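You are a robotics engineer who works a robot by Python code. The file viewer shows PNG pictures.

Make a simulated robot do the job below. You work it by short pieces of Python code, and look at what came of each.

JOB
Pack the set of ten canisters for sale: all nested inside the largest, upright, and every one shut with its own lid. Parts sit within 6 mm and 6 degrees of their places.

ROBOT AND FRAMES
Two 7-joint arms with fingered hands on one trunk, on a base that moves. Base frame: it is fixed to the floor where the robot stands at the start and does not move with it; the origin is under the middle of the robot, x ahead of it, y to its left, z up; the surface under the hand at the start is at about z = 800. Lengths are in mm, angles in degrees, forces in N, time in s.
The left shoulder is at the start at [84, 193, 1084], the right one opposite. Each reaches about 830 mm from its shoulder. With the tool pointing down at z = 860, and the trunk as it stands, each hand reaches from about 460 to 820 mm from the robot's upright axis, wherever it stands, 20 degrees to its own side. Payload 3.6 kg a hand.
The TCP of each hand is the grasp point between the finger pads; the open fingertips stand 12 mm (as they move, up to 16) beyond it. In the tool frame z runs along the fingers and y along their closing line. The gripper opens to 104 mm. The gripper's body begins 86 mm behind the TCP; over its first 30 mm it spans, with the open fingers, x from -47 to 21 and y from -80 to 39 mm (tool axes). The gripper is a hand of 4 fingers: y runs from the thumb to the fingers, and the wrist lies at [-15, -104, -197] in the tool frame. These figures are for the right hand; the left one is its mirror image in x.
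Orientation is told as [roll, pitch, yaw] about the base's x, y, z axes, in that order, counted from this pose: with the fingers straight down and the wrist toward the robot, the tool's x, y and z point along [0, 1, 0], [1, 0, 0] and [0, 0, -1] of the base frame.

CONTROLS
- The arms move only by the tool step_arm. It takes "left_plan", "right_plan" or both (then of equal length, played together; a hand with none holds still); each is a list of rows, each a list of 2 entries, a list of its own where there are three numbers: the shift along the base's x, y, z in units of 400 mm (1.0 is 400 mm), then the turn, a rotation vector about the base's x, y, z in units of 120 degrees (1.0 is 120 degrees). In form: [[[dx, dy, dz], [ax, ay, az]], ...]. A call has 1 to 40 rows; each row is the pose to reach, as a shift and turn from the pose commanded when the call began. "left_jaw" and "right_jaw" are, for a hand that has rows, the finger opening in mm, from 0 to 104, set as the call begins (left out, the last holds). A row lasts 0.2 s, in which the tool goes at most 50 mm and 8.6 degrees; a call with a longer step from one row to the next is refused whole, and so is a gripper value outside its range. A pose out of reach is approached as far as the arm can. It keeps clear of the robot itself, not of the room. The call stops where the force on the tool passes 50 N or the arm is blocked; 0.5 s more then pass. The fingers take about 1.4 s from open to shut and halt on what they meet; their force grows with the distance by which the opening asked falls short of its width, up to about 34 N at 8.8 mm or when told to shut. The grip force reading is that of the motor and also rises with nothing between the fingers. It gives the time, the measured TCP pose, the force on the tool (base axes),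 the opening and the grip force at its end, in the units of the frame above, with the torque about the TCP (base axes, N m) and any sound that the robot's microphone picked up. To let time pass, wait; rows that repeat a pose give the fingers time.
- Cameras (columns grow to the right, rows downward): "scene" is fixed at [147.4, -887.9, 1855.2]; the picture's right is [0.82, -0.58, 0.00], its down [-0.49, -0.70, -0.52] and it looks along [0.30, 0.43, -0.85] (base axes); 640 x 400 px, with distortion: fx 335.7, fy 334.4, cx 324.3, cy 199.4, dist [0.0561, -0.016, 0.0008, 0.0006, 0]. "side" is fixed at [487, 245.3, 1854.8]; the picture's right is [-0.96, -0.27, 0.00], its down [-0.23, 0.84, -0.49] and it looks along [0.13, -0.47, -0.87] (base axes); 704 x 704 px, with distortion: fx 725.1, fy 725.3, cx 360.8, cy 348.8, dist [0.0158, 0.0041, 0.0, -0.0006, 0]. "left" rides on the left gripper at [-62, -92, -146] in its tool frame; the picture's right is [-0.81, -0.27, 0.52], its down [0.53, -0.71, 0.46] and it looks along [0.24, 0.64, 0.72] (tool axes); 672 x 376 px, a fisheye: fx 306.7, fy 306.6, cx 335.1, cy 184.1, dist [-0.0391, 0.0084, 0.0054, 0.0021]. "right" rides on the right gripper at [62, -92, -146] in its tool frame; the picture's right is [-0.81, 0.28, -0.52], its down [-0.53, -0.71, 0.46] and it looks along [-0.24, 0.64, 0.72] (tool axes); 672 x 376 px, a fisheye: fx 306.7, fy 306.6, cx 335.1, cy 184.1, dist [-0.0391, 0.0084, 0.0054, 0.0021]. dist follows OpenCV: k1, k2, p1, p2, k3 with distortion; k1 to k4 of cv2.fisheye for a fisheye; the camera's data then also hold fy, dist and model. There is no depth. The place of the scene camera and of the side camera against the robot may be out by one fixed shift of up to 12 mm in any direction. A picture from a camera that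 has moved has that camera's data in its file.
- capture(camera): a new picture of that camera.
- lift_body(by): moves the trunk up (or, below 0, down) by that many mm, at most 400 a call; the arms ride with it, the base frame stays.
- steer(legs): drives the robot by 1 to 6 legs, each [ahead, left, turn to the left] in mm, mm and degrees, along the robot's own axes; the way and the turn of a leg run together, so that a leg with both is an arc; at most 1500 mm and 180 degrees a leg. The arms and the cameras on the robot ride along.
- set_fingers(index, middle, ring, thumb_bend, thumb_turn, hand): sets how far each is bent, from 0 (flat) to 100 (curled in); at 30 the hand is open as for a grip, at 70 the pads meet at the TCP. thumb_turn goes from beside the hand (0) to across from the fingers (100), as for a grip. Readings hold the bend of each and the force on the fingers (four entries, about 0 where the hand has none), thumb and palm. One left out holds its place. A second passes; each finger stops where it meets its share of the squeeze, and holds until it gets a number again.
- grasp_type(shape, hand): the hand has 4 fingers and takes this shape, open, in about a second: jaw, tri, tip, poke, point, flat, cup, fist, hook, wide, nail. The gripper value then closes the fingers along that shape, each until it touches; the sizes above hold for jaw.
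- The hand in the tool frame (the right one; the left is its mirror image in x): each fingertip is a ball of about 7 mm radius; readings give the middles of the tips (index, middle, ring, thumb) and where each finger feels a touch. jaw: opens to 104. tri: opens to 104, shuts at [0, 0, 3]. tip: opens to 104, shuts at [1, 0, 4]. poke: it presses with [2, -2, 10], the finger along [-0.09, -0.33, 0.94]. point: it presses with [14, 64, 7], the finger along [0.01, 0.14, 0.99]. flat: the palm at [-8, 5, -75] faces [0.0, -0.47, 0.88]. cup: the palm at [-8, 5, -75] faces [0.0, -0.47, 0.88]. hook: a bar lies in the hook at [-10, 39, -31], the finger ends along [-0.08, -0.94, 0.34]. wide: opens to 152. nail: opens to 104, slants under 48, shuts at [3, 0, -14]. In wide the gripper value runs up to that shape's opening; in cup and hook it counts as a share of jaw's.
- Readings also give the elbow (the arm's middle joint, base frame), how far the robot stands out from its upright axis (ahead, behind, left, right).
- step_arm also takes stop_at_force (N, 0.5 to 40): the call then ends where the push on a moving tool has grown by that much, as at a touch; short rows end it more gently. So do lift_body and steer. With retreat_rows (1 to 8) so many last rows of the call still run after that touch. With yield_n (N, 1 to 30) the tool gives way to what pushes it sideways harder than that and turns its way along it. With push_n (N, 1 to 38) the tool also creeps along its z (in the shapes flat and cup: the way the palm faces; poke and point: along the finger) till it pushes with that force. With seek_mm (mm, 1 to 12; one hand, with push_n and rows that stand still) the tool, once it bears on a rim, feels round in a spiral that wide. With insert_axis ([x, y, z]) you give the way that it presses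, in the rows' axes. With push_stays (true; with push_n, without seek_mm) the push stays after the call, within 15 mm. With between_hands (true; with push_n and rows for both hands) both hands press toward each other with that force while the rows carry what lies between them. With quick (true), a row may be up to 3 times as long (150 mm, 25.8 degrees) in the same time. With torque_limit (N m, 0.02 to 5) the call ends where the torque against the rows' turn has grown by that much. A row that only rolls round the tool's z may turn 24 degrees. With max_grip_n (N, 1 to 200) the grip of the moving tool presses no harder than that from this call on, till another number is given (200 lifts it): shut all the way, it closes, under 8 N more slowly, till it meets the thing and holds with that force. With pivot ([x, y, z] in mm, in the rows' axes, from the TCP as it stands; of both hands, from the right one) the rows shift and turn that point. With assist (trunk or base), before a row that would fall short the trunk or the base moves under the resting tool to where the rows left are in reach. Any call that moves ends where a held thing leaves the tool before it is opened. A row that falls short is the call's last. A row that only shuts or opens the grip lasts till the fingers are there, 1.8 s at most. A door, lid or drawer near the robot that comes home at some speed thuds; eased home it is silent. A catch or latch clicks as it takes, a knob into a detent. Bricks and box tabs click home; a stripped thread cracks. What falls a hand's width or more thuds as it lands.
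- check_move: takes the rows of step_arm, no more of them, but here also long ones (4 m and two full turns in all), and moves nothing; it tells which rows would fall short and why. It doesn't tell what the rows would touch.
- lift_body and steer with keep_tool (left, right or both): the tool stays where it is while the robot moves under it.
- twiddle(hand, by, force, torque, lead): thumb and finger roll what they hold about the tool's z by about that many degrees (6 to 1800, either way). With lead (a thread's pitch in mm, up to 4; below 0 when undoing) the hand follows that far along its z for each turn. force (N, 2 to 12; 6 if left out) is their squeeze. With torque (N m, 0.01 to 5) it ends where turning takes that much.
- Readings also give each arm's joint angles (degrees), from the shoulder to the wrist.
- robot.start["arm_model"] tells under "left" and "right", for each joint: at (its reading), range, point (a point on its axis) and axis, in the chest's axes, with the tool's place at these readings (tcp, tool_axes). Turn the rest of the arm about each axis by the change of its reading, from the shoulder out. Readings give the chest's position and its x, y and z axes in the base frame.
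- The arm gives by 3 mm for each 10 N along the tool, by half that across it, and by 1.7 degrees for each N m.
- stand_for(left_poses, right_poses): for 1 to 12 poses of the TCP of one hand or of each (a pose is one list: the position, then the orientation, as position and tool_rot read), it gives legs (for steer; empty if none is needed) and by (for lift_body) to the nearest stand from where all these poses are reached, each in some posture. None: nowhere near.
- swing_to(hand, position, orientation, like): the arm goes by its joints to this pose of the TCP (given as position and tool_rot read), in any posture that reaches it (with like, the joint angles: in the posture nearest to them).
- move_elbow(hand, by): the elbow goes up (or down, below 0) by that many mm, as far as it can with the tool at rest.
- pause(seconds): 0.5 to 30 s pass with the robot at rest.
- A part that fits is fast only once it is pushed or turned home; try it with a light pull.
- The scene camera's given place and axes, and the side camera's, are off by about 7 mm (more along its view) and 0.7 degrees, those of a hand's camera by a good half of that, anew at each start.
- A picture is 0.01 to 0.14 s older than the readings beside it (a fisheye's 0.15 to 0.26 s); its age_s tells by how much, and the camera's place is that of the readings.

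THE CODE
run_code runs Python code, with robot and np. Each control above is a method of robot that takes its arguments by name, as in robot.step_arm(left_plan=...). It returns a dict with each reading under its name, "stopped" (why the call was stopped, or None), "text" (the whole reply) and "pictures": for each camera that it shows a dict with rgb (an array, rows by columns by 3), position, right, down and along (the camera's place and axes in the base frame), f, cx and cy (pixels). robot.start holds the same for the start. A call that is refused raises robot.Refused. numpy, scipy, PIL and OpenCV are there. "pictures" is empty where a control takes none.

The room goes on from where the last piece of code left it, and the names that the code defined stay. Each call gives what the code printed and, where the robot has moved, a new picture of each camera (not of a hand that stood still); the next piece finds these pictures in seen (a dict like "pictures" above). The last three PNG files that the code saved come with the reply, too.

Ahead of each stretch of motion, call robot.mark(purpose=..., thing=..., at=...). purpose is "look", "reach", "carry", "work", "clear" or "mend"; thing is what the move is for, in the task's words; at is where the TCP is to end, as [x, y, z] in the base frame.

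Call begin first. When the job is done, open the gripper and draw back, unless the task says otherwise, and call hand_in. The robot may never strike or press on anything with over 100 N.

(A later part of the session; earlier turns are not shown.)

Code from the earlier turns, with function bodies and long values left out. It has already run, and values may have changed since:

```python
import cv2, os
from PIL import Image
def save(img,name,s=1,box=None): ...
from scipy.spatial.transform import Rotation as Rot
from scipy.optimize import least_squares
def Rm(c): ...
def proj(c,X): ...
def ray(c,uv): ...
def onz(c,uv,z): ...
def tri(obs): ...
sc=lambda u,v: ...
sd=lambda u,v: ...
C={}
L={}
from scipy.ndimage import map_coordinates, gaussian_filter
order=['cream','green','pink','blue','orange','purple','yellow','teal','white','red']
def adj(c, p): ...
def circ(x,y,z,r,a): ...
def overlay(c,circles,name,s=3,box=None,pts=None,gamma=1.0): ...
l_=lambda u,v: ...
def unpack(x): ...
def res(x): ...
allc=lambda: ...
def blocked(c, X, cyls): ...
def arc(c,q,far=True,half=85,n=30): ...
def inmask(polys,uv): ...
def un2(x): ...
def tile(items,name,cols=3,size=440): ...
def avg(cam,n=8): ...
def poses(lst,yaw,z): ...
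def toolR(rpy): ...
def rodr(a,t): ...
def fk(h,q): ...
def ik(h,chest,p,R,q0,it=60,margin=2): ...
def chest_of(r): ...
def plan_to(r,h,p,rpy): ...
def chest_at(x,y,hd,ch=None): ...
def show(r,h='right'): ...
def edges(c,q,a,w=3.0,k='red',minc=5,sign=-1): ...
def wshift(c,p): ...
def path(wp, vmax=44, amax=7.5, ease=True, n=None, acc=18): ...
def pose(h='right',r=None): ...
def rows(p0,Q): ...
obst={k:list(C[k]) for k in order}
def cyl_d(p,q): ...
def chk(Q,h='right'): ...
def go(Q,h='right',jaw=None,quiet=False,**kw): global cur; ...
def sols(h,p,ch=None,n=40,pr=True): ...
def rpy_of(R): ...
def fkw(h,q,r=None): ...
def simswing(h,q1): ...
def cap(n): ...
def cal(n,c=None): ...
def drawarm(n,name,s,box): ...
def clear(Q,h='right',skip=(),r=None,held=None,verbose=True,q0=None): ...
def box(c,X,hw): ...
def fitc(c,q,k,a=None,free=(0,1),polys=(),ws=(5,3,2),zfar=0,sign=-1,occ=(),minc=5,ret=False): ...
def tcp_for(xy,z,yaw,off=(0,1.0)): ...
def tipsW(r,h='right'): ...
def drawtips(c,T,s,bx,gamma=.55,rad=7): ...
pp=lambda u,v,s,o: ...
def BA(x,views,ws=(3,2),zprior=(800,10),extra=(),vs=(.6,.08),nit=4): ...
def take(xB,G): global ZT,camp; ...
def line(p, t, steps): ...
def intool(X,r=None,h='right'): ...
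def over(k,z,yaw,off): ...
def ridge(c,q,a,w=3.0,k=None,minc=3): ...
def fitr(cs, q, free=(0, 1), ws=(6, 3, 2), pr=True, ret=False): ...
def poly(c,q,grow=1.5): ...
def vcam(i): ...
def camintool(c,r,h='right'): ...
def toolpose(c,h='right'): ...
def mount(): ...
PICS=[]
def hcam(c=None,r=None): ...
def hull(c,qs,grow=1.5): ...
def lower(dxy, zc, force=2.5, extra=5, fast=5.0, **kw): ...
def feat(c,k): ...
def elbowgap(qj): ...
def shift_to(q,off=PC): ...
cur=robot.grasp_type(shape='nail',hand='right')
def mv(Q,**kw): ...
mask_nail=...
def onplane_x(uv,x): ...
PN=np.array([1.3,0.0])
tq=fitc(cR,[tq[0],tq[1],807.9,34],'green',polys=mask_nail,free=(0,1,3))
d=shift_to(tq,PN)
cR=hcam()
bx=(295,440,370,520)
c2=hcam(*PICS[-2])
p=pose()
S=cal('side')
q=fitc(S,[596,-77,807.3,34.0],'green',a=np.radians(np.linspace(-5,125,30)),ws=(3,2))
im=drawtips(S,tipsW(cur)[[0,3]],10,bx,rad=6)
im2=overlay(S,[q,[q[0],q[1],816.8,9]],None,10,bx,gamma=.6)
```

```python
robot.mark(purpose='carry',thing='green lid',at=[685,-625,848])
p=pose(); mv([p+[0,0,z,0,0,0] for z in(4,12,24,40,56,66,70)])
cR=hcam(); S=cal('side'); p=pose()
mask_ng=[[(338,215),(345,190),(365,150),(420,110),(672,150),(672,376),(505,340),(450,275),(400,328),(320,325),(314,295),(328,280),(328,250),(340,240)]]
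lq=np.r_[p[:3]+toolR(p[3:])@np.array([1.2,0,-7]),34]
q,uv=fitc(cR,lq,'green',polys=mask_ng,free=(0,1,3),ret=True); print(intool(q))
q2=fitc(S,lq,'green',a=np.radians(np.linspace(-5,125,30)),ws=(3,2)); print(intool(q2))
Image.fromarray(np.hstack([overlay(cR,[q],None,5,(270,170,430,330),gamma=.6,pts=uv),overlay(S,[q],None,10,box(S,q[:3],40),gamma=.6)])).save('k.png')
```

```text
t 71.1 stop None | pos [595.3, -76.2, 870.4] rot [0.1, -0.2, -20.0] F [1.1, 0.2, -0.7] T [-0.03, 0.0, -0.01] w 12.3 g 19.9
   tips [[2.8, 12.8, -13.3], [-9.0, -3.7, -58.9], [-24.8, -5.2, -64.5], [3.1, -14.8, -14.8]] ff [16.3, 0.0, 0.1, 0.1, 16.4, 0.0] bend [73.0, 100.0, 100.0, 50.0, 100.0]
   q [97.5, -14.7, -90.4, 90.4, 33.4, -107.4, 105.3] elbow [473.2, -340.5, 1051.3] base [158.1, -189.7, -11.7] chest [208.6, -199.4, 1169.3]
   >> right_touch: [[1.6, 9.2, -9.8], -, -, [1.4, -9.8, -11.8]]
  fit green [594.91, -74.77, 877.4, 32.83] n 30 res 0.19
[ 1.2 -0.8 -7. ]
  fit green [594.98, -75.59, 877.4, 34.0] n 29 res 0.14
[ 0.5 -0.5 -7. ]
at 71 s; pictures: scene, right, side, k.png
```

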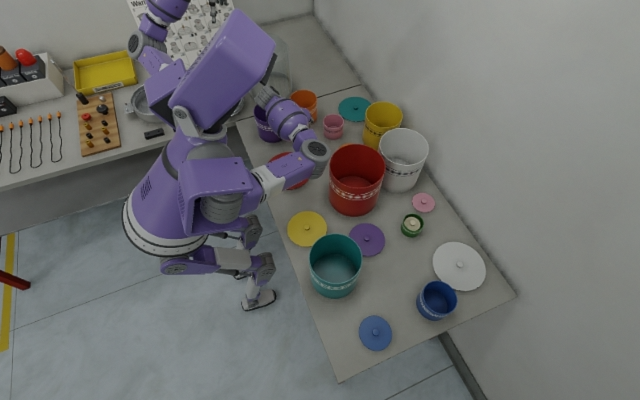

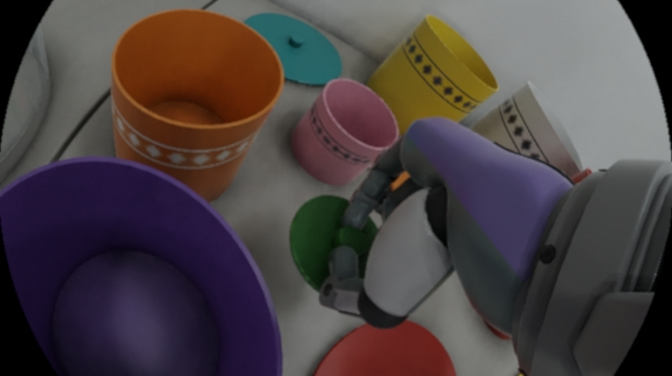

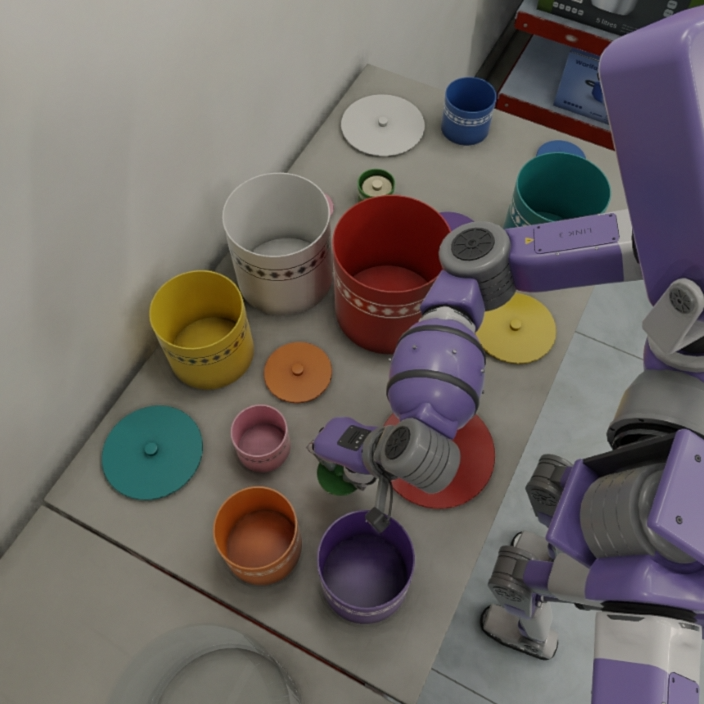

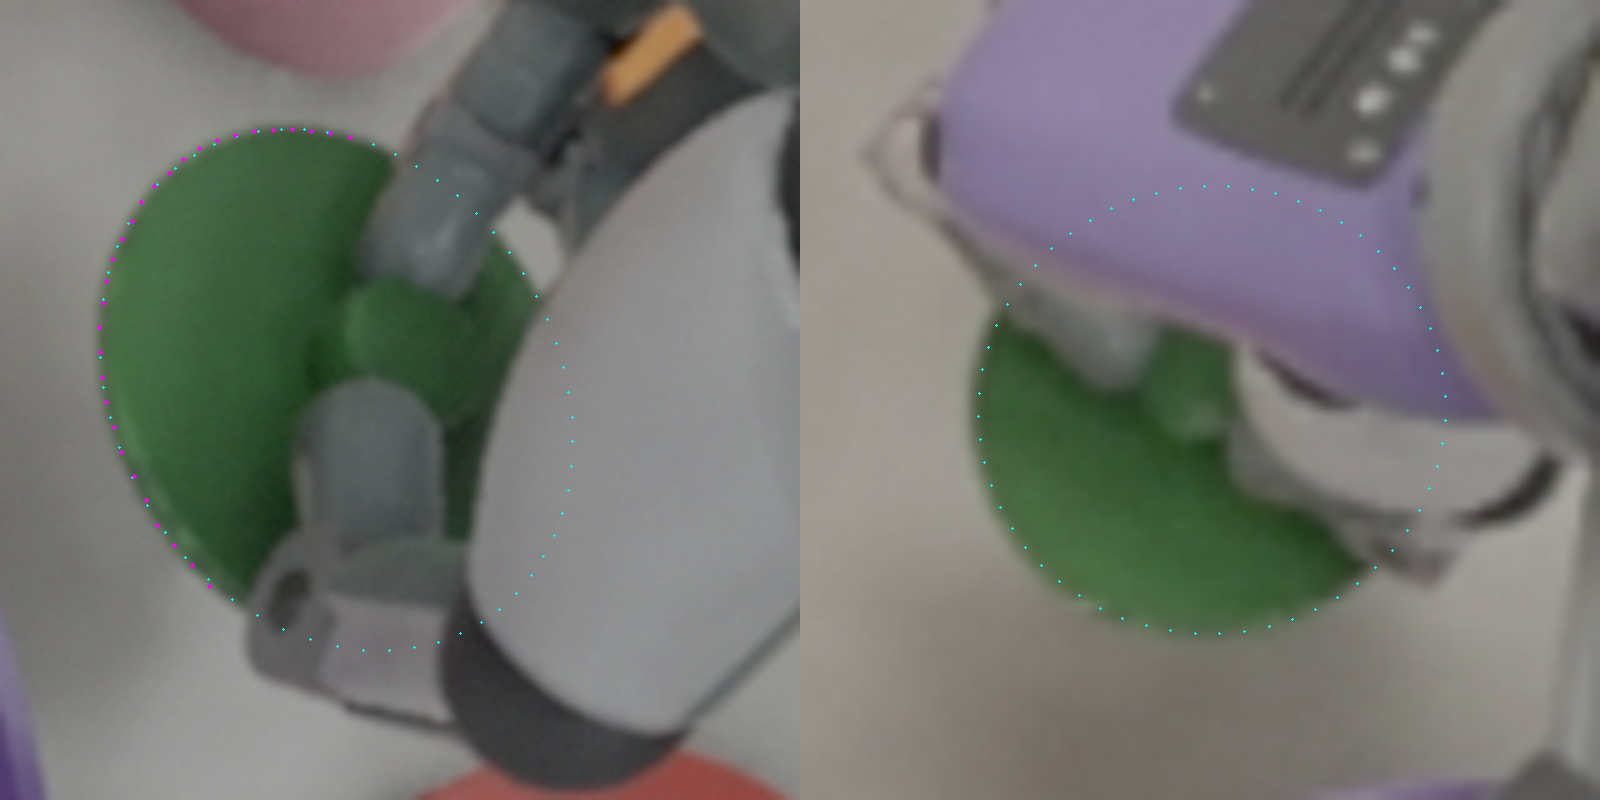

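```python
def ring(c,x,r,a,th=0.,dz=0.):
    # x: centre(3), tilt about world x,y (deg); silhouette of a plate of thickness th, dz below the top
    R=Rot.from_rotvec(np.radians([x[3],x[4],0])).as_matrix(); e=np.c_[np.cos(a),np.sin(a),0*a]@R.T; X=x[:3]+r*e-dz*R[:,2]
    if th: X=X-th*np.outer(((c['position']-X)*e).sum(1)>0,R[:,2])
    return X,e
def edges3(c,X,e,w,k,minc=5,sign=-1):
    img=feat(c,k); uv=proj(c,X); tg=np.cross([0,0,1.],e); t=proj(c,X+tg*.1)-uv; n=np.c_[t[:,1],-t[:,0]]; n/=np.linalg.norm(n,axis=1)[:,None]
    n*=np.sign(((proj(c,X+e*.1)-uv)*n).sum(1))[:,None]
    s=np.arange(-w-1.5,w+1.51,.25); pts=uv[:,None,:]+s[None,:,None]*n[:,None,:]
    pr=np.stack([map_coordinates(img[...,i],[pts[...,1],pts[...,0]],order=1,mode='nearest') for i in range(img.shape[2])],-1)
    d=pr[:,4:]-pr[:,:-4]; sm=s[2:-2]
    g=np.clip(sign*d[...,0],0,None) if img.shape[2]==1 else np.linalg.norm(d,axis=2)
    gi=g*(np.abs(sm)<=w); j=gi.argmax(1); gm=gi.max(1)
    ww=np.clip(g-0.5*gm[:,None],0,None)*(np.abs(sm[None]-sm[j][:,None])<=2); off=(ww*sm).sum(1)/np.maximum(ww.sum(1),1e-9)
    H,W=img.shape[:2]
    ok=(gm>minc)&(np.abs(sm[j])<w-.1)&(uv[:,0]>5)&(uv[:,0]<W-6)&(uv[:,1]>5)&(uv[:,1]<H-6)
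    if c['model']=='fisheye': ok&=np.hypot(uv[:,0]-c['cx'],uv[:,1]-c['cy'])<320
    return uv+off[:,None]*n,n,ok
def fit3(obs,x,r,sig,ws=(5,3,2),minc=3,pr=True):
    # obs: (camera, colour, polys, angles, th, dz); sig: prior sigmas on x,y,z,tx,ty
    x0=np.array(x,float); x=x0.copy(); sig=np.array(sig,float)
    for w in ws:
        ob=[]
        for c,k,polys,a,th,dz in obs:
            if a is None: a=np.linspace(0,2*np.pi,120,endpoint=False)
            X,e=ring(c,x,r,a,th,dz); uv,nn,ok=edges3(c,X,e,w if c['model']=='fisheye' else max(1.5,w/2),k,minc); ok&=~inmask(polys,uv); ob.append((c,a[ok],uv[ok],nn[ok],th,dz))
        def f(p): return np.concatenate([((proj(c,ring(c,p,r,a,th,dz)[0])-uv)*nn).sum(1) for c,a,uv,nn,th,dz in ob if len(a)]+[0.4*(p-x0)/sig])
        s=least_squares(f,x,loss='soft_l1',f_scale=.4); x=s.x
    sd_=np.sqrt(np.diag(np.linalg.inv(s.jac.T@s.jac)))*.4
    if pr: print('  fit3',np.round(x,2).tolist(),'+-',np.round(sd_,1).tolist(),'n',[len(o[1]) for o in ob],'res %.2f'%np.median(np.abs(s.fun)))
    return x,ob
def draw3(c,x,r,s,bx,obs=None,dzs=(0,),gamma=.6):
    im=overlay(c,[],None,s,bx,gamma=gamma,pts=obs if obs is not None and len(obs) else None); a=np.linspace(0,6.283,70)
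    for dz,rr in [(d,r) for d in dzs]+[(-9,9)]:
        for u in (proj(c,ring(c,x,rr,a,0,dz)[0])+.5-bx[:2])*s-.5: cv2.circle(im,(int(u[0]),int(u[1])),1,(0,255,255),-1)
    return im
def tiltool(x): return np.round(np.array([x[3],x[4],0])@toolR(pose()[3:]),1)[:2]
# lid radius from earlier views of resting lids
for (c_,r_),k in[(PICS[1],'purple'),(PICS[4],'pink')]:
    c_=hcam(c_,r_); print(k,L[k][3],end=''); fitc(c_,L[k],k,free=(0,1,3))
x0=np.r_[p[:3]+toolR(p[3:])@np.array([1.2,-.5,-7.5]),0,0]
x,ob=fit3([(cR,'green',mask_ng,None,2,0)],x0,33.9,[3,3,.7,10,10]); print(intool(x),tiltool(x))
x,ob=fit3([(cR,'green',mask_ng,None,2,0),(S,'green',[],np.radians(np.linspace(-5,125,30)),2,0)],x0,33.9,[3,3,.7,10,10]); print(intool(x),tiltool(x))
Image.fromarray(draw3(cR,x,33.9,7,(275,180,400,310),ob[0][2])).save('k.png')
```

```text
purple 61.87172719399696  fit purple [535.43, -570.83, 807.86, 62.22] n 71 res 0.14
pink 40.84279928308035  fit pink [797.21, -573.15, 807.86, 41.39] n 72 res 0.12
  fit3 [594.53, -75.85, 877.87, 2.95, 2.92] +- [0.3, 0.3, 0.7, 0.7, 0.4] n [51] res 0.13
[ 0.1 -0.8 -7.5] [3.7 1.8]
  fit3 [594.98, -76.13, 876.98, 3.09, 2.63] +- [0.2, 0.2, 0.6, 0.7, 0.4] n [51, 30] res 0.16
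[-0.  -0.3 -6.6] [3.5 2. ]
at 71 s; pictures: k.png
```

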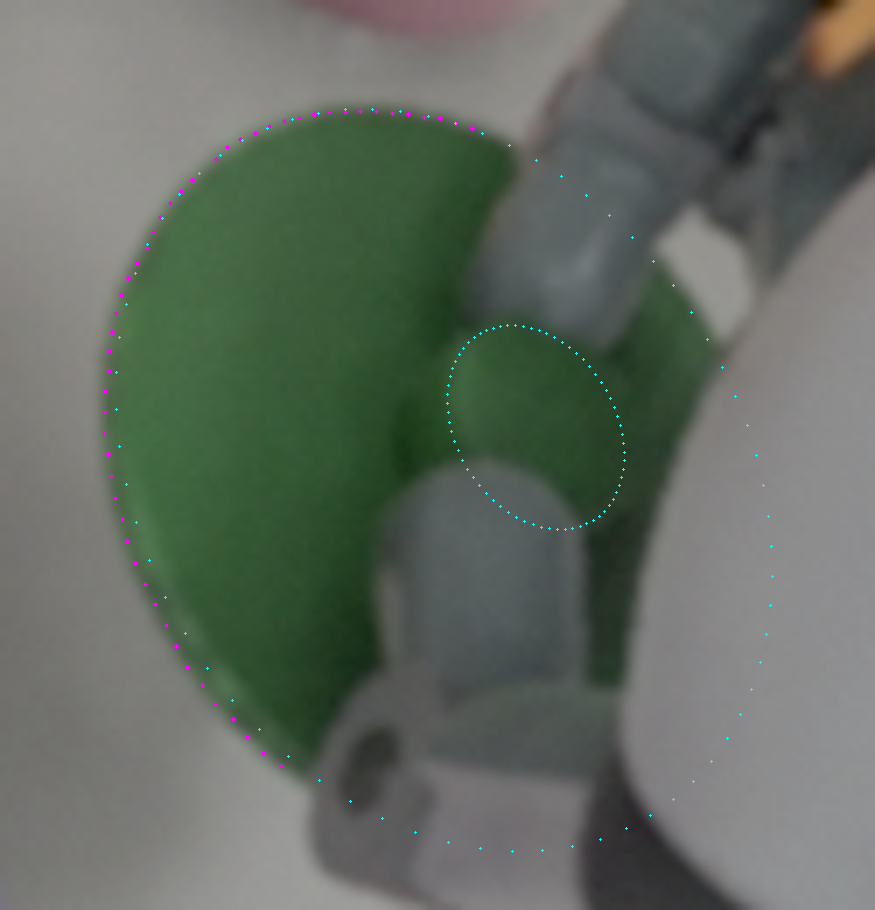

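```python
hold=np.array([0,-.5,-7.0])
p=pose(); t=over('green',C['green'][2]+4.5-7+35,-12,hold)
Q=path([p,[605,-130,985,0,0,-12],[625,-290,1030,0,0,-8],[660,-520,1030,0,0,-10],[t[0]-2,t[1]+10,960,0,0,-12],t],acc=14)
clear(Q,held=(34,0)); chk(Q); clear(np.vstack([Q,[t-[0,0,38,0,0,0]]]),skip=['green'])
```

```text
rows 20 ikerr 0.2 {'hand': (26, 'green', 19), 'fore': (18, 'red', 0), 'upper': (84, 'red', 0), 'held': (32, 'green', 19)} q [ 88.  59. -61.  92.  55. -61.  33.] elbow [ 296. -673. 1077.]
check: every row is in reach
rows 21 ikerr 0.2 {'fore': (18, 'red', 0), 'upper': (77, 'teal', 20), 'hand': (30, 'red', 20)} q [ 85.  57. -62.  89.  52. -56.  34.] elbow [ 296. -669. 1064.]
at 71 s; pictures: scene, side
```

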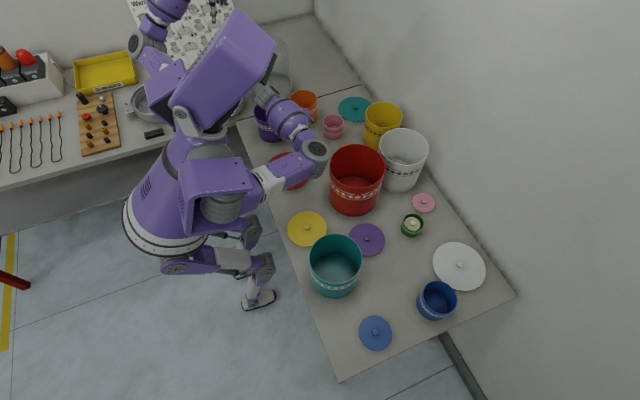

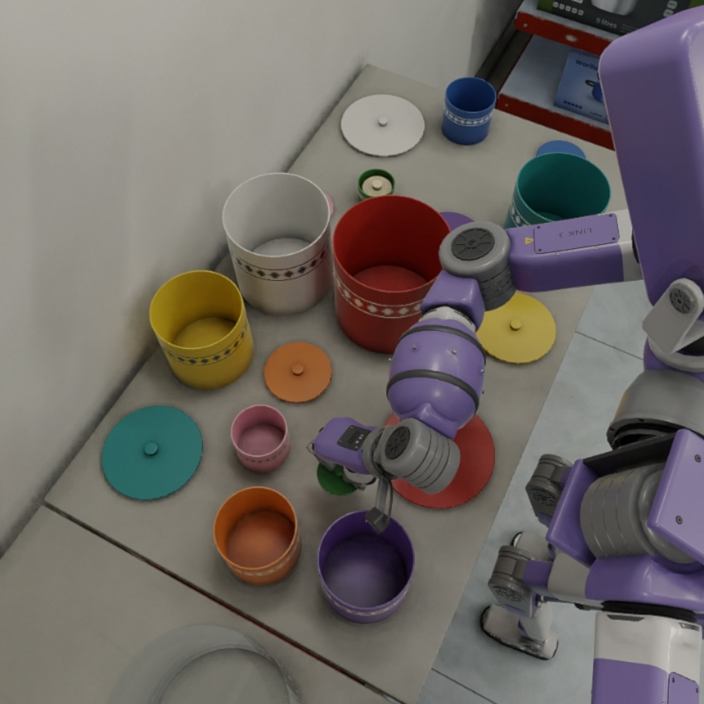

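```python
mv(Q)
def measure(k,tilt0=(0,0),extra=(),show_=True,side=None,s=None):
    global cR,S
    i=order.index(k); r=26.9+7.0*i; cR=hcam(); S=cal('side'); p=pose(); R=toolR(p[3:])
    tw=R@np.array([tilt0[0],tilt0[1],0]); x0=np.r_[p[:3]+R@hold,tw[:2]]
    col=k if k not in('white',) else 'white'
    obs=[(cR,col,mask_ng+list(extra),None,2,0)]
    if side is not None: obs.append((S,col,[],np.radians(np.linspace(*side,40)),2,0))
    x,ob=fit3(obs,x0,r,[3,3,.7,6,6]); print('  in tool',intool(x),'tilt',tiltool(x))
    return x,r,ob
x,r,ob=measure('green',(3.5,2))
lidpoly=[tuple(u) for u in proj(cR,ring(cR,x,r+3,np.linspace(0,6.283,40))[0])]
rq=[*C['green'][:3],33.4]
im=draw3(cR,x,r,5,(230,170,400,330),ob[0][2]); im2=overlay(cR,[rq,[*rq[:2],ZT,34.4,(255,255,0)]],None,5,(230,170,400,330),gamma=.6)
Image.fromarray(np.hstack([im,im2])).save('k.png'); Image.fromarray(draw3(S,x,r,12,box(S,x[:3],40))).save('k2.png')
```

```text
t 75.5 stop None | pos [684.7, -623.9, 882.9] rot [0.1, -0.1, -12.1] F [-0.2, 0.6, -0.5] T [-0.02, -0.01, 0.0] w 12.2 g 20.1
   tips [[4.8, 13.2, -13.1], [-9.0, -3.7, -58.9], [-24.6, -3.8, -64.5], [3.1, -14.8, -14.8]] ff [16.2, 0.0, 0.1, 0.1, 16.4, 0.1] bend [74.0, 100.0, 100.0, 50.0, 100.0]
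   q [104.8, 61.1, -84.4, 91.5, 60.2, -52.6, 39.6] elbow [299.7, -678.5, 1119.8] base [158.1, -189.7, -11.7] chest [208.5, -199.0, 1167.0]
   >> right_touch: [[2.4, 9.2, -10.8], -, -, [2.5, -9.9, -11.6]]
  fit3 [684.24, -622.44, 889.83, 6.11, 1.85] +- [0.4, 0.2, 0.7, 0.7, 0.4] n [53] res 0.18
  in tool [ 1.3 -0.7 -6.9] tilt [3.1 5.6]
at 76 s; pictures: scene, right, side, k.png, k2.png
```

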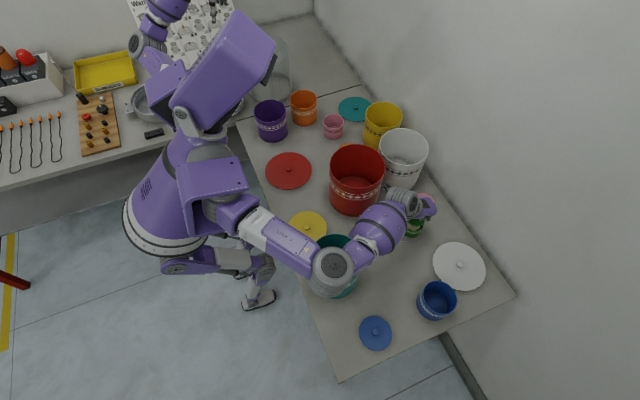

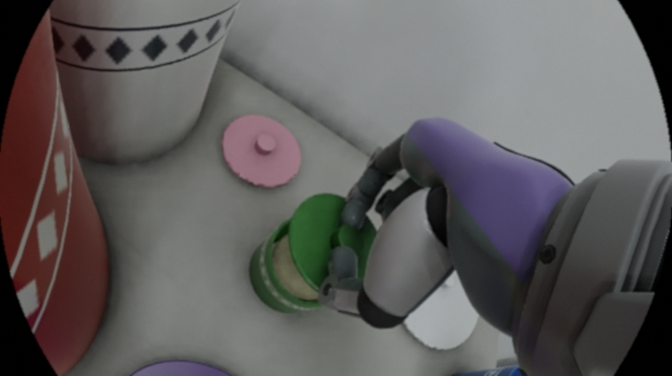

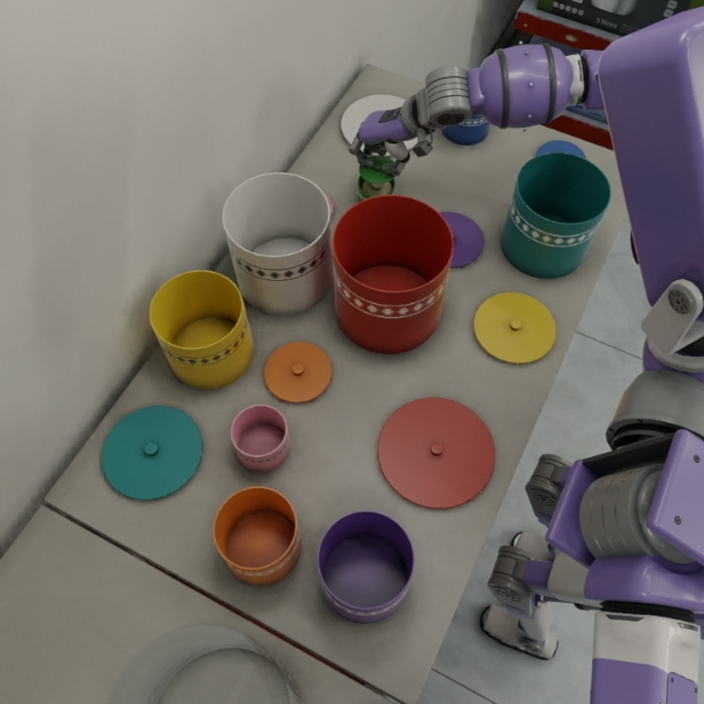

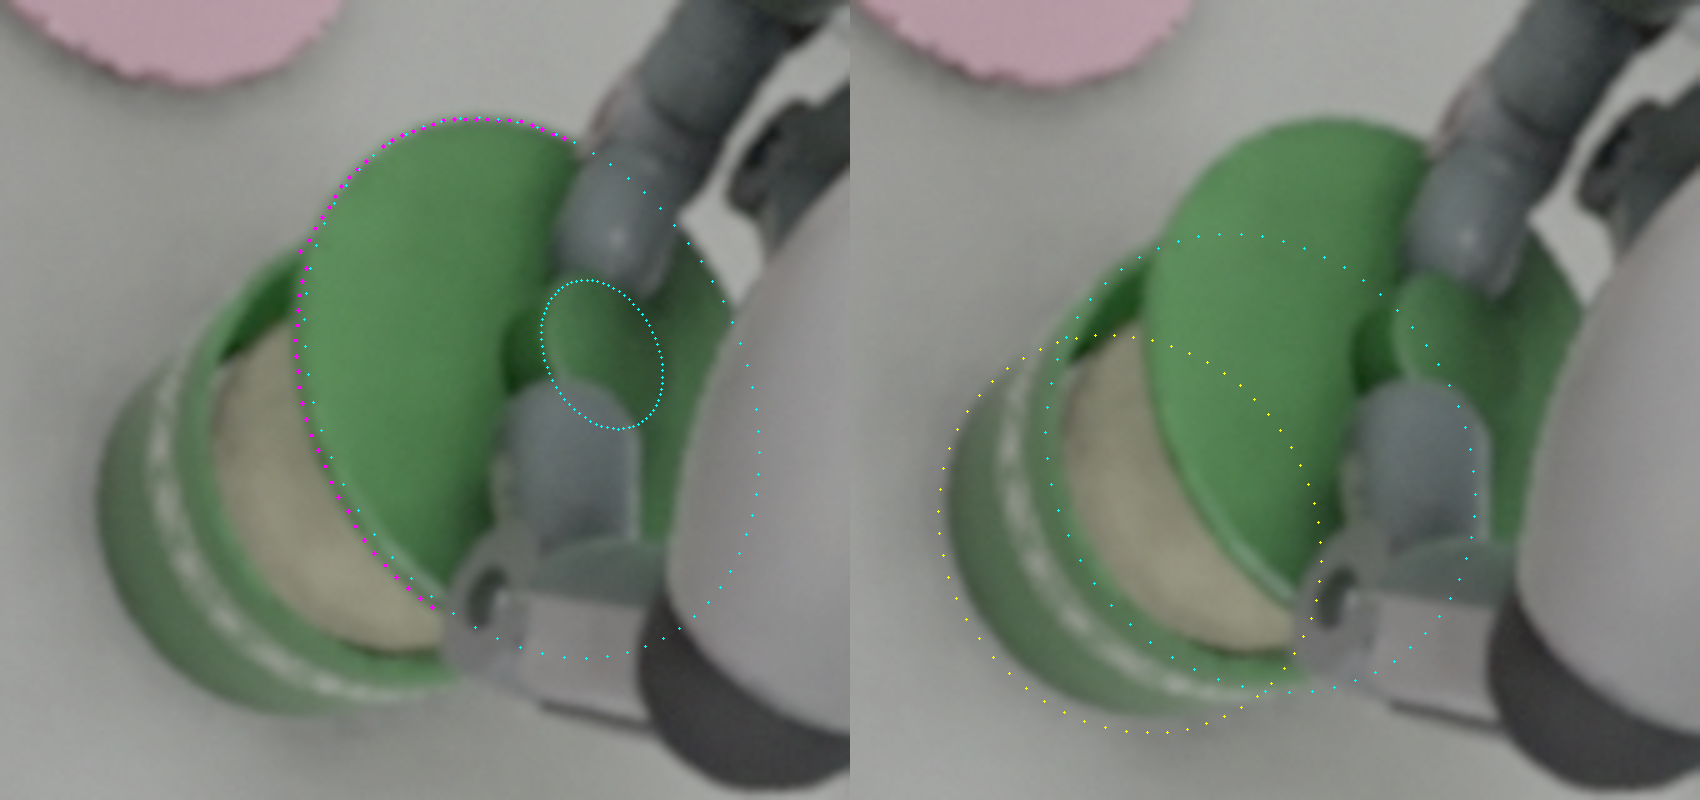

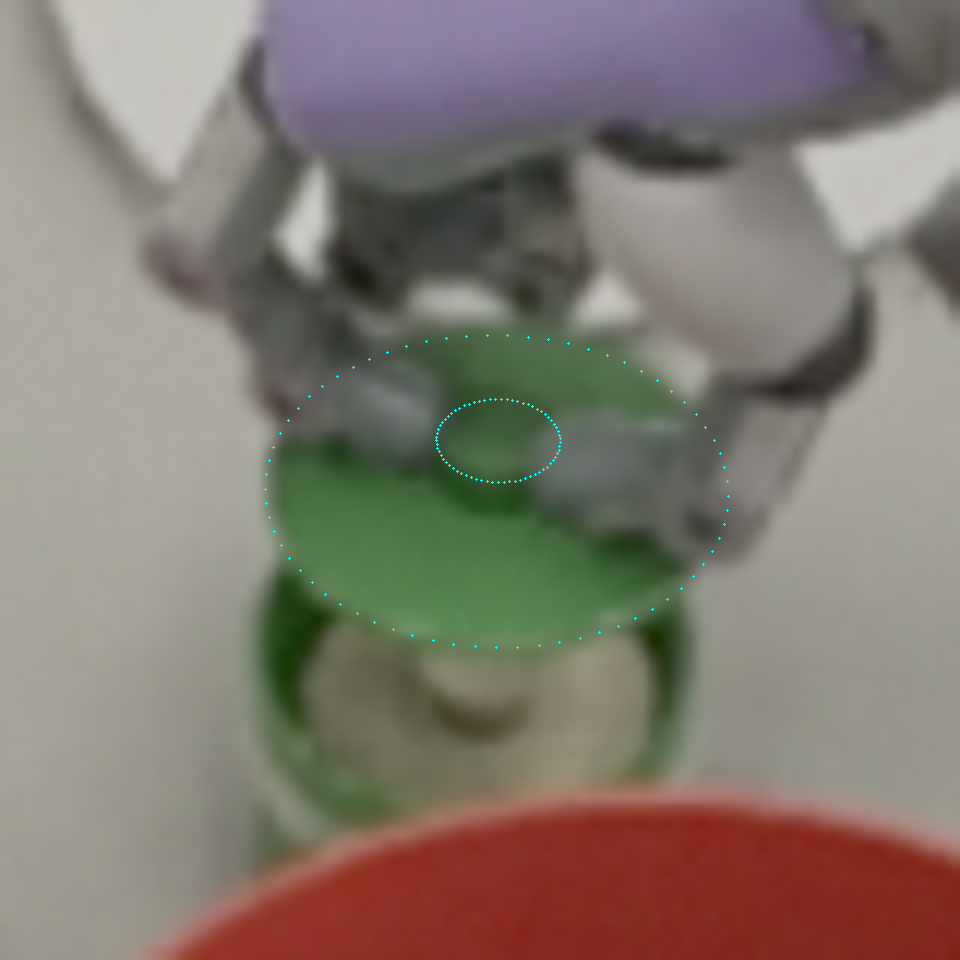

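```python
aS=np.radians(np.r_[np.linspace(20,130,24),np.linspace(235,285,10)])
for col,rr in(('green',33.9),('rgb',34.4)):
    x1,ob=fit3([(cR,col,mask_ng,None,2,0)],np.r_[x[:2],889.9,3,2],rr,[3,3,.7,6,6]); print(intool(x1),tiltool(x1))
    x2,ob=fit3([(cR,col,mask_ng,None,2,0),(S,col,[],aS,2,0)],np.r_[x[:2],889.9,3,2],rr,[3,3,.7,6,6]); print(intool(x2),tiltool(x2))
def fitcan(c,k,polys,parts=('base','inner','outer'),q=None,ws=(4,3,2),col='rgb'):
    i=order.index(k); q=np.array(q if q is not None else C[k][:3],float); ro=27.5+7*i; ri=ro-2.3; q0=q.copy()
    circs={'base':(ZT-q[2],ro,arc(c,q,False,75,40)),'inner':(0,ri,arc(c,q,False,150,70)),'outer':(0,ro,arc(c,q,True,100,50))}
    for w in ws:
        ob=[]
        for n in parts:
            dz,r,a=circs[n]; X=circ(q[0],q[1],q[2]+dz,r,a); uv,nn,ok=edges3(c,X,np.c_[np.cos(a),np.sin(a),0*a],w,col,4); ok&=~inmask(polys,uv); ob.append((dz,r,a[ok],uv[ok],nn[ok]))
        f=lambda p:np.concatenate([((proj(c,circ(p[0],p[1],q[2]+dz,r,a))-uv)*nn).sum(1) for dz,r,a,uv,nn in ob if len(a)]+[0.4*(p-q0[:2])/3])
        s=least_squares(f,q[:2],loss='cauchy',f_scale=.5); q[:2]=s.x
    print('  can',k,np.round(q,2).tolist(),'n',[len(o[2]) for o in ob],'res',[round(float(np.median(((proj(c,circ(q[0],q[1],q[2]+dz,r,a))-uv)*nn).sum(1))),2) for dz,r,a,uv,nn in ob if len(a)])
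    return q,np.vstack([o[3] for o in ob])
qc,uv=fitcan(cR,'green',mask_ng+[lidpoly]); fitcan(cR,'green',mask_ng+[lidpoly],('base',)); fitcan(cR,'green',mask_ng+[lidpoly],('inner','outer'))
fitc(cR,L['pink'],'pink',free=(0,1,3)); print(L['pink'])
Image.fromarray(np.hstack([overlay(cR,[[*qc,32.2],[*qc[:2],ZT,34.5]],None,6,(240,180,380,325),gamma=.6,pts=uv),draw3(S,x2,34.4,15,(349,140,407,198),ob[1][2])])).save('k.png')
```

```text
fit3 [684.23, -622.44, 889.84, 6.12, 1.85] +- [0.4, 0.2, 0.7, 0.7, 0.4] n [53] res 0.17
[ 1.3 -0.8 -6.9] [3.1 5.6]
  fit3 [683.13, -621.84, 891.98, 5.63, 2.69] +- [0.2, 0.1, 0.3, 0.4, 0.3] n [51, 34] res 0.17
[ 1.7 -2.  -9.1] [3.8 4.9]
  fit3 [684.48, -622.95, 889.71, 3.78, 2.05] +- [0.4, 0.2, 0.7, 0.7, 0.4] n [51] res 0.07
[ 0.9 -0.4 -6.8] [2.8 3.3]
  fit3 [683.55, -622.4, 891.36, 3.97, 2.68] +- [0.2, 0.2, 0.4, 0.5, 0.3] n [50, 31] res 0.16
[ 1.2 -1.4 -8.5] [3.5 3.3]
  can green [687.39, -624.57, 852.72] n [38, 29, 0] res [0.12, -0.67]
  can green [687.36, -624.74, 852.72] n [38] res [0.04]
  can green [686.34, -624.47, 852.72] n [22, 1] res [0.01, 1.24]
  fit pink [794.93, -573.08, 807.86, 40.89] n 72 res 0.23
[np.float64(796.662290204273), np.float64(-574.078694268011), np.float64(807.8581989098741), np.float64(40.84279928308035)]
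at 76 s; pictures: k.png
```

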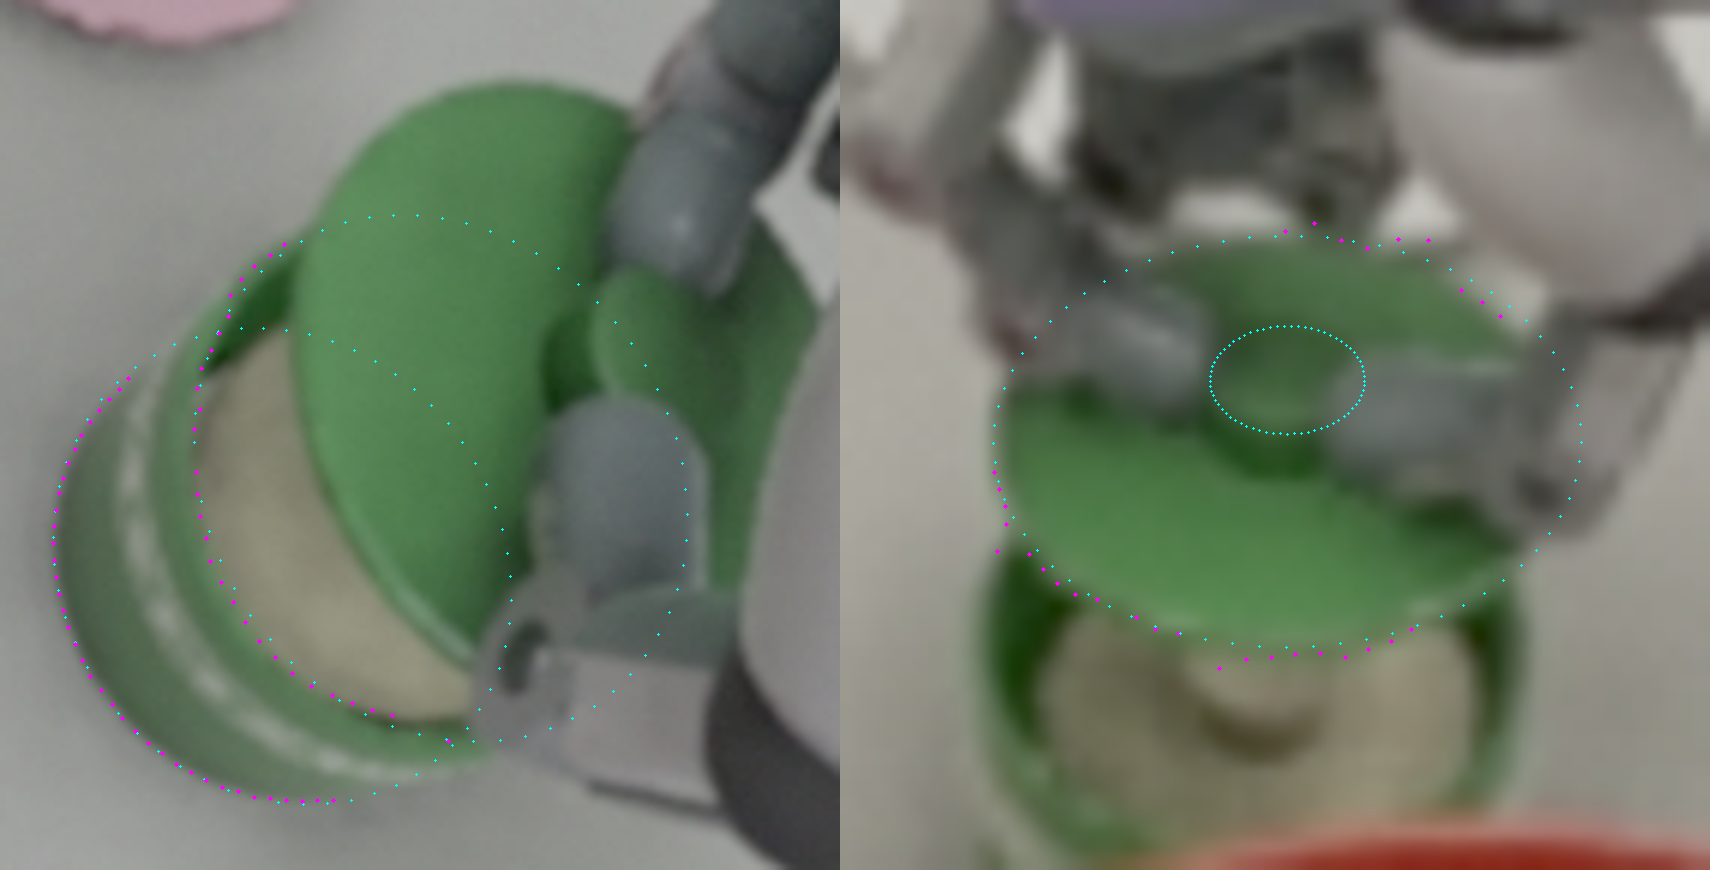

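```python
def placepose(x,target,gain=0.9):
    # tool pose that brings the held lid (pose x) level with its top centre at target
    p=pose();R=toolR(p[3:]); h=(x[:3]-p[:3])@R; R2=Rot.from_rotvec(-gain*np.radians([x[3],x[4],0])).as_matrix()@R
    return np.r_[np.array(target)-R2@h,rpy_of(R2)]
x=np.array([684.4,-622.9,889.9,3.8,2.2]); hold=intool(x); tl=tiltool(x)
t=placepose(x,[686.4,-624.5,852.7+4.5+6]); print(t)
mv(path([pose(),t],acc=6))
def measure(k,tilt0=(0,0),extra=(),col='rgb',sg=(3,3,.7,6,6)):
    global cR,S
    i=order.index(k); r=27.4+7.0*i; cR=hcam(); S=cal('side'); p=pose(); R=toolR(p[3:])
    n=R@Rot.from_rotvec(np.radians([tilt0[0],tilt0[1],0])).apply([0,0,-1.]); x0=np.r_[p[:3]+R@hold,np.degrees(-n[1]),np.degrees(n[0])]
    x,ob=fit3([(cR,col,mask_ng+list(extra),None,2,0)],x0,r,sg,ws=(4,3,2)); print('  in tool',intool(x),'tilt',tiltool(x))
    return x,r,ob
def tiltool(x):
    n=Rot.from_rotvec(np.radians([x[3],x[4],0])).apply([0,0,1.])@toolR(pose()[3:]); return np.round(np.degrees([n[1],-n[0]]),1)
x,r,ob=measure('green',tl)
lp=lambda x,r,g=2:[tuple(u) for u in proj(cR,ring(cR,x,r+g,np.linspace(0,6.283,40))[0])]
qc,uv=fitcan(cR,'green',mask_ng+[lp(x,r)],('base',),q=[686.4,-624.5,852.7])
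Image.fromarray(np.hstack([draw3(cR,x,r,6,(250,180,390,325),np.vstack([uv,ob[0][2]])),draw3(S,x,r,15,(349,150,407,208))])).save('k.png')
```

```text
[ 686.9 -625.9  856.3   -2.8   -2.8  -12. ]
t 76.8 stop None | pos [685.6, -625.5, 857.6] rot [-3.1, -2.4, -12.0] F [0.6, -0.1, -0.6] T [0.0, 0.02, -0.01] w 12.1 g 19.6
   tips [[4.8, 13.2, -13.1], [-9.0, -3.7, -58.9], [-24.6, -3.8, -64.5], [3.1, -14.8, -14.8]] ff [16.3, 0.1, 0.0, 0.0, 16.5, 0.0] bend [74.0, 100.0, 100.0, 50.0, 100.0]
   q [103.6, 60.8, -88.0, 92.9, 51.8, -49.5, 45.6] elbow [299.0, -675.5, 1109.9] base [158.1, -189.7, -11.7] chest [208.3, -199.1, 1166.4]
   >> right_touch: [[3.1, 8.2, -9.9], -, -, [1.9, -9.4, -11.7]]
  fit3 [685.11, -624.01, 864.47, 1.8, 1.05] +- [0.4, 0.3, 0.7, 0.7, 0.4] n [50] res 0.16
  in tool [ 1.  -0.5 -7. ] tilt [3.8 4.6]
  can green [688.31, -624.38, 852.7] n [40] res [0.03]
at 77 s; pictures: scene, right, side, k.png
```

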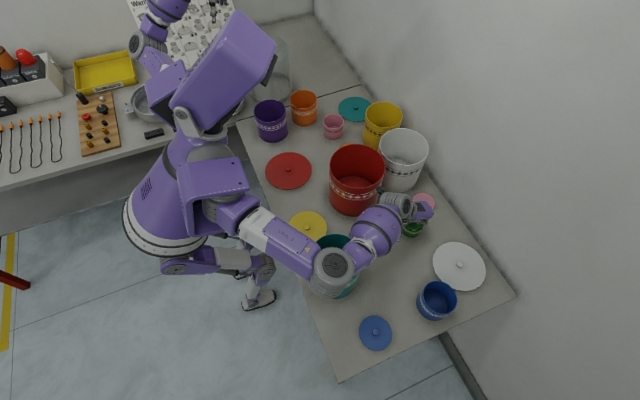

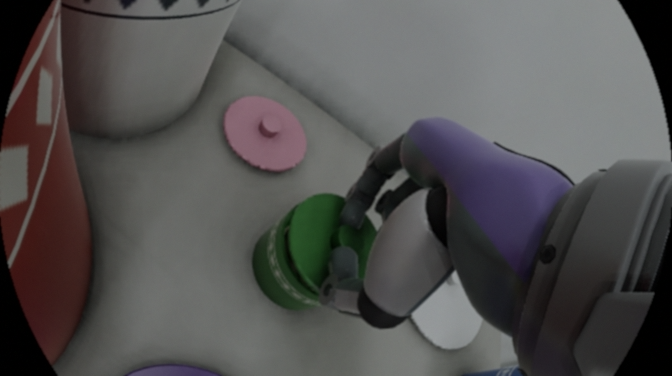

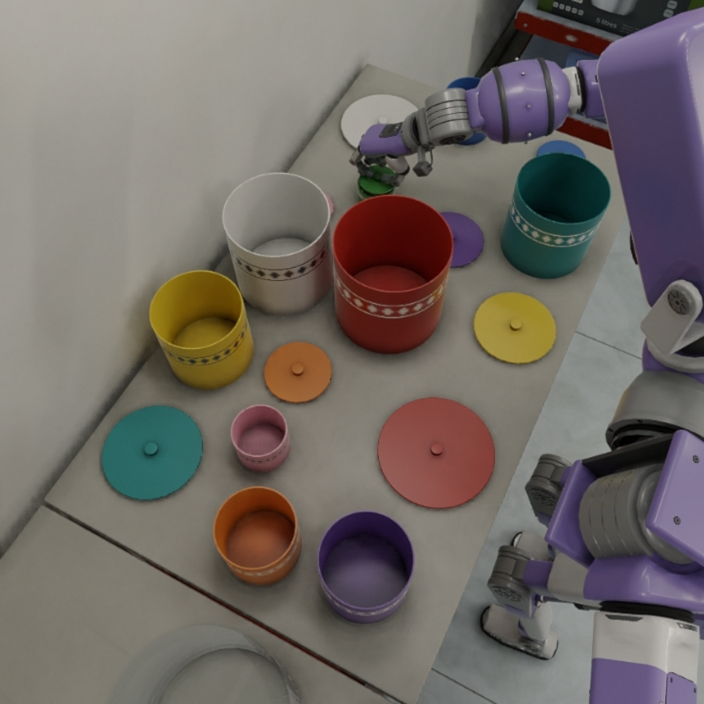

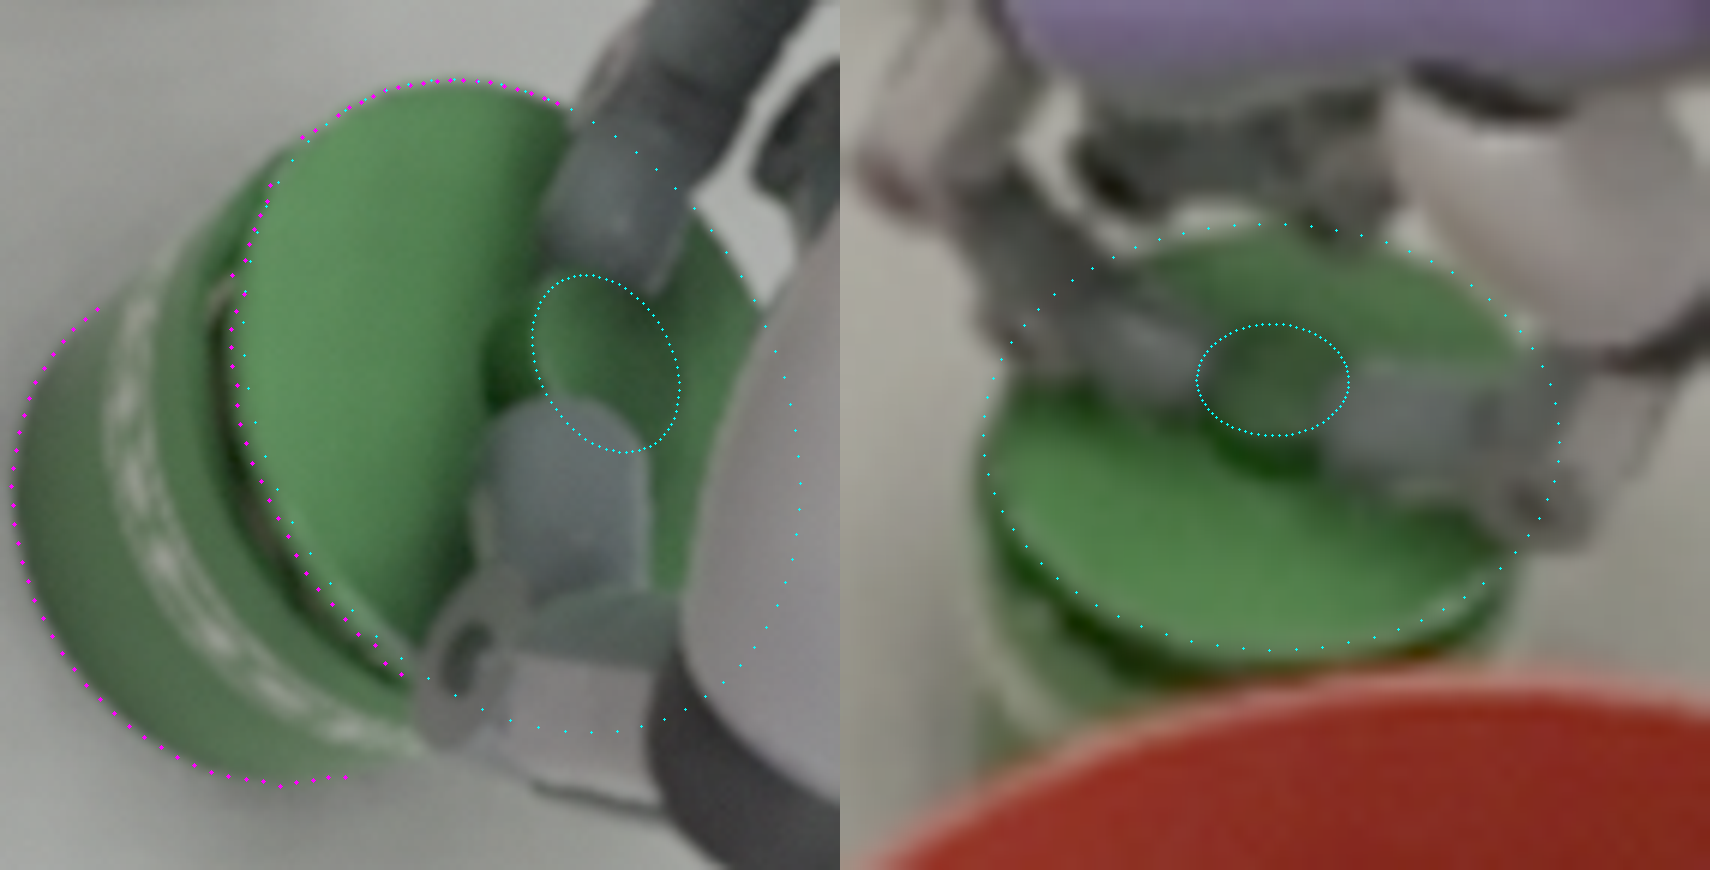

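```python
def heard(): return [l for l in cur['text'].split('\n') if 'heard' in l]
lower([2.1,-0.2],848.5,force=3)
robot.mark(purpose='work',thing='press the green lid home',at=[687,-625,847])
p=pose(); go([p]*4,push_n=15)
x,r,ob=measure('green',tiltool(np.r_[0,0,0,0,0]))
qc,uv=fitcan(cR,'green',mask_ng+[lp(x,r)],('base',),q=[687,-624.5,852.7])
Image.fromarray(np.hstack([overlay(cR,[],None,6,(250,180,390,325),gamma=.6),overlay(S,[],None,15,(349,150,407,208),gamma=.6)])).save('k.png')
```

```text
t 79.0 stop stopped in row 9 (right hand): the force on the tool changed by as much as was asked; the commanded pose now lies on the row's line, as far along as the tool got | pos [688.3, -625.9, 848.5] rot [-3.1, -2.3, -11.9] F [0.1, 0.4, -0.2] T [0.01, -0.01, 0.01] w 12.2 g 20.2
   tips [[4.9, 12.2, -14.7], [-9.0, -3.7, -58.9], [-24.6, -3.8, -64.5], [3.7, -14.9, -14.9]] ff [16.8, 0.1, 0.0, 0.0, 18.4, 0.0] bend [74.0, 100.0, 100.0, 50.0, 100.0]
   q [102.5, 59.8, -87.9, 91.2, 51.3, -48.4, 45.4] elbow [305.0, -676.8, 1104.9] base [158.1, -189.7, -11.7] chest [208.2, -199.1, 1166.3]
   >> right_touch: [[2.6, 7.8, -10.5], -, -, [2.6, -9.5, -12.1]]
t 80.0 stop None | pos [687.7, -626.4, 846.5] rot [-2.9, -2.9, -12.0] F [-2.2, 0.5, 12.7] T [0.08, 0.12, -0.06] w 13.2 g 20.6
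   tips [[4.9, 12.2, -14.7], [-9.0, -3.7, -58.9], [-24.6, -3.8, -64.5], [4.3, -14.8, -16.1]] ff [20.4, 0.1, 0.0, 0.0, 31.2, 0.0] bend [74.0, 100.0, 100.0, 50.0, 100.0]
   q [101.9, 59.8, -87.7, 90.9, 50.8, -47.6, 45.6] elbow [303.9, -677.7, 1105.9] base [158.0, -189.7, -11.7] chest [206.6, -198.5, 1167.8]
   >> left_mean force: [0.07, 0.03, 0.19]
   >> right_mean force: [-0.71, 0.53, 9.33]
   >> right_touch: [[2.3, 9.4, -9.8], -, -, [2.7, -11.8, -10.7]]
   >> heard: snap
  fit3 [687.81, -624.49, 853.45, 2.84, 1.36] +- [0.4, 0.3, 0.7, 0.7, 0.4] n [48] res 0.12
  in tool [ 1.5  0.1 -7. ] tilt [4.8 5.4]
  can green [687.66, -623.96, 852.7] n [40] res [-0.01]
at 80 s; pictures: scene, right, side, k.png
```

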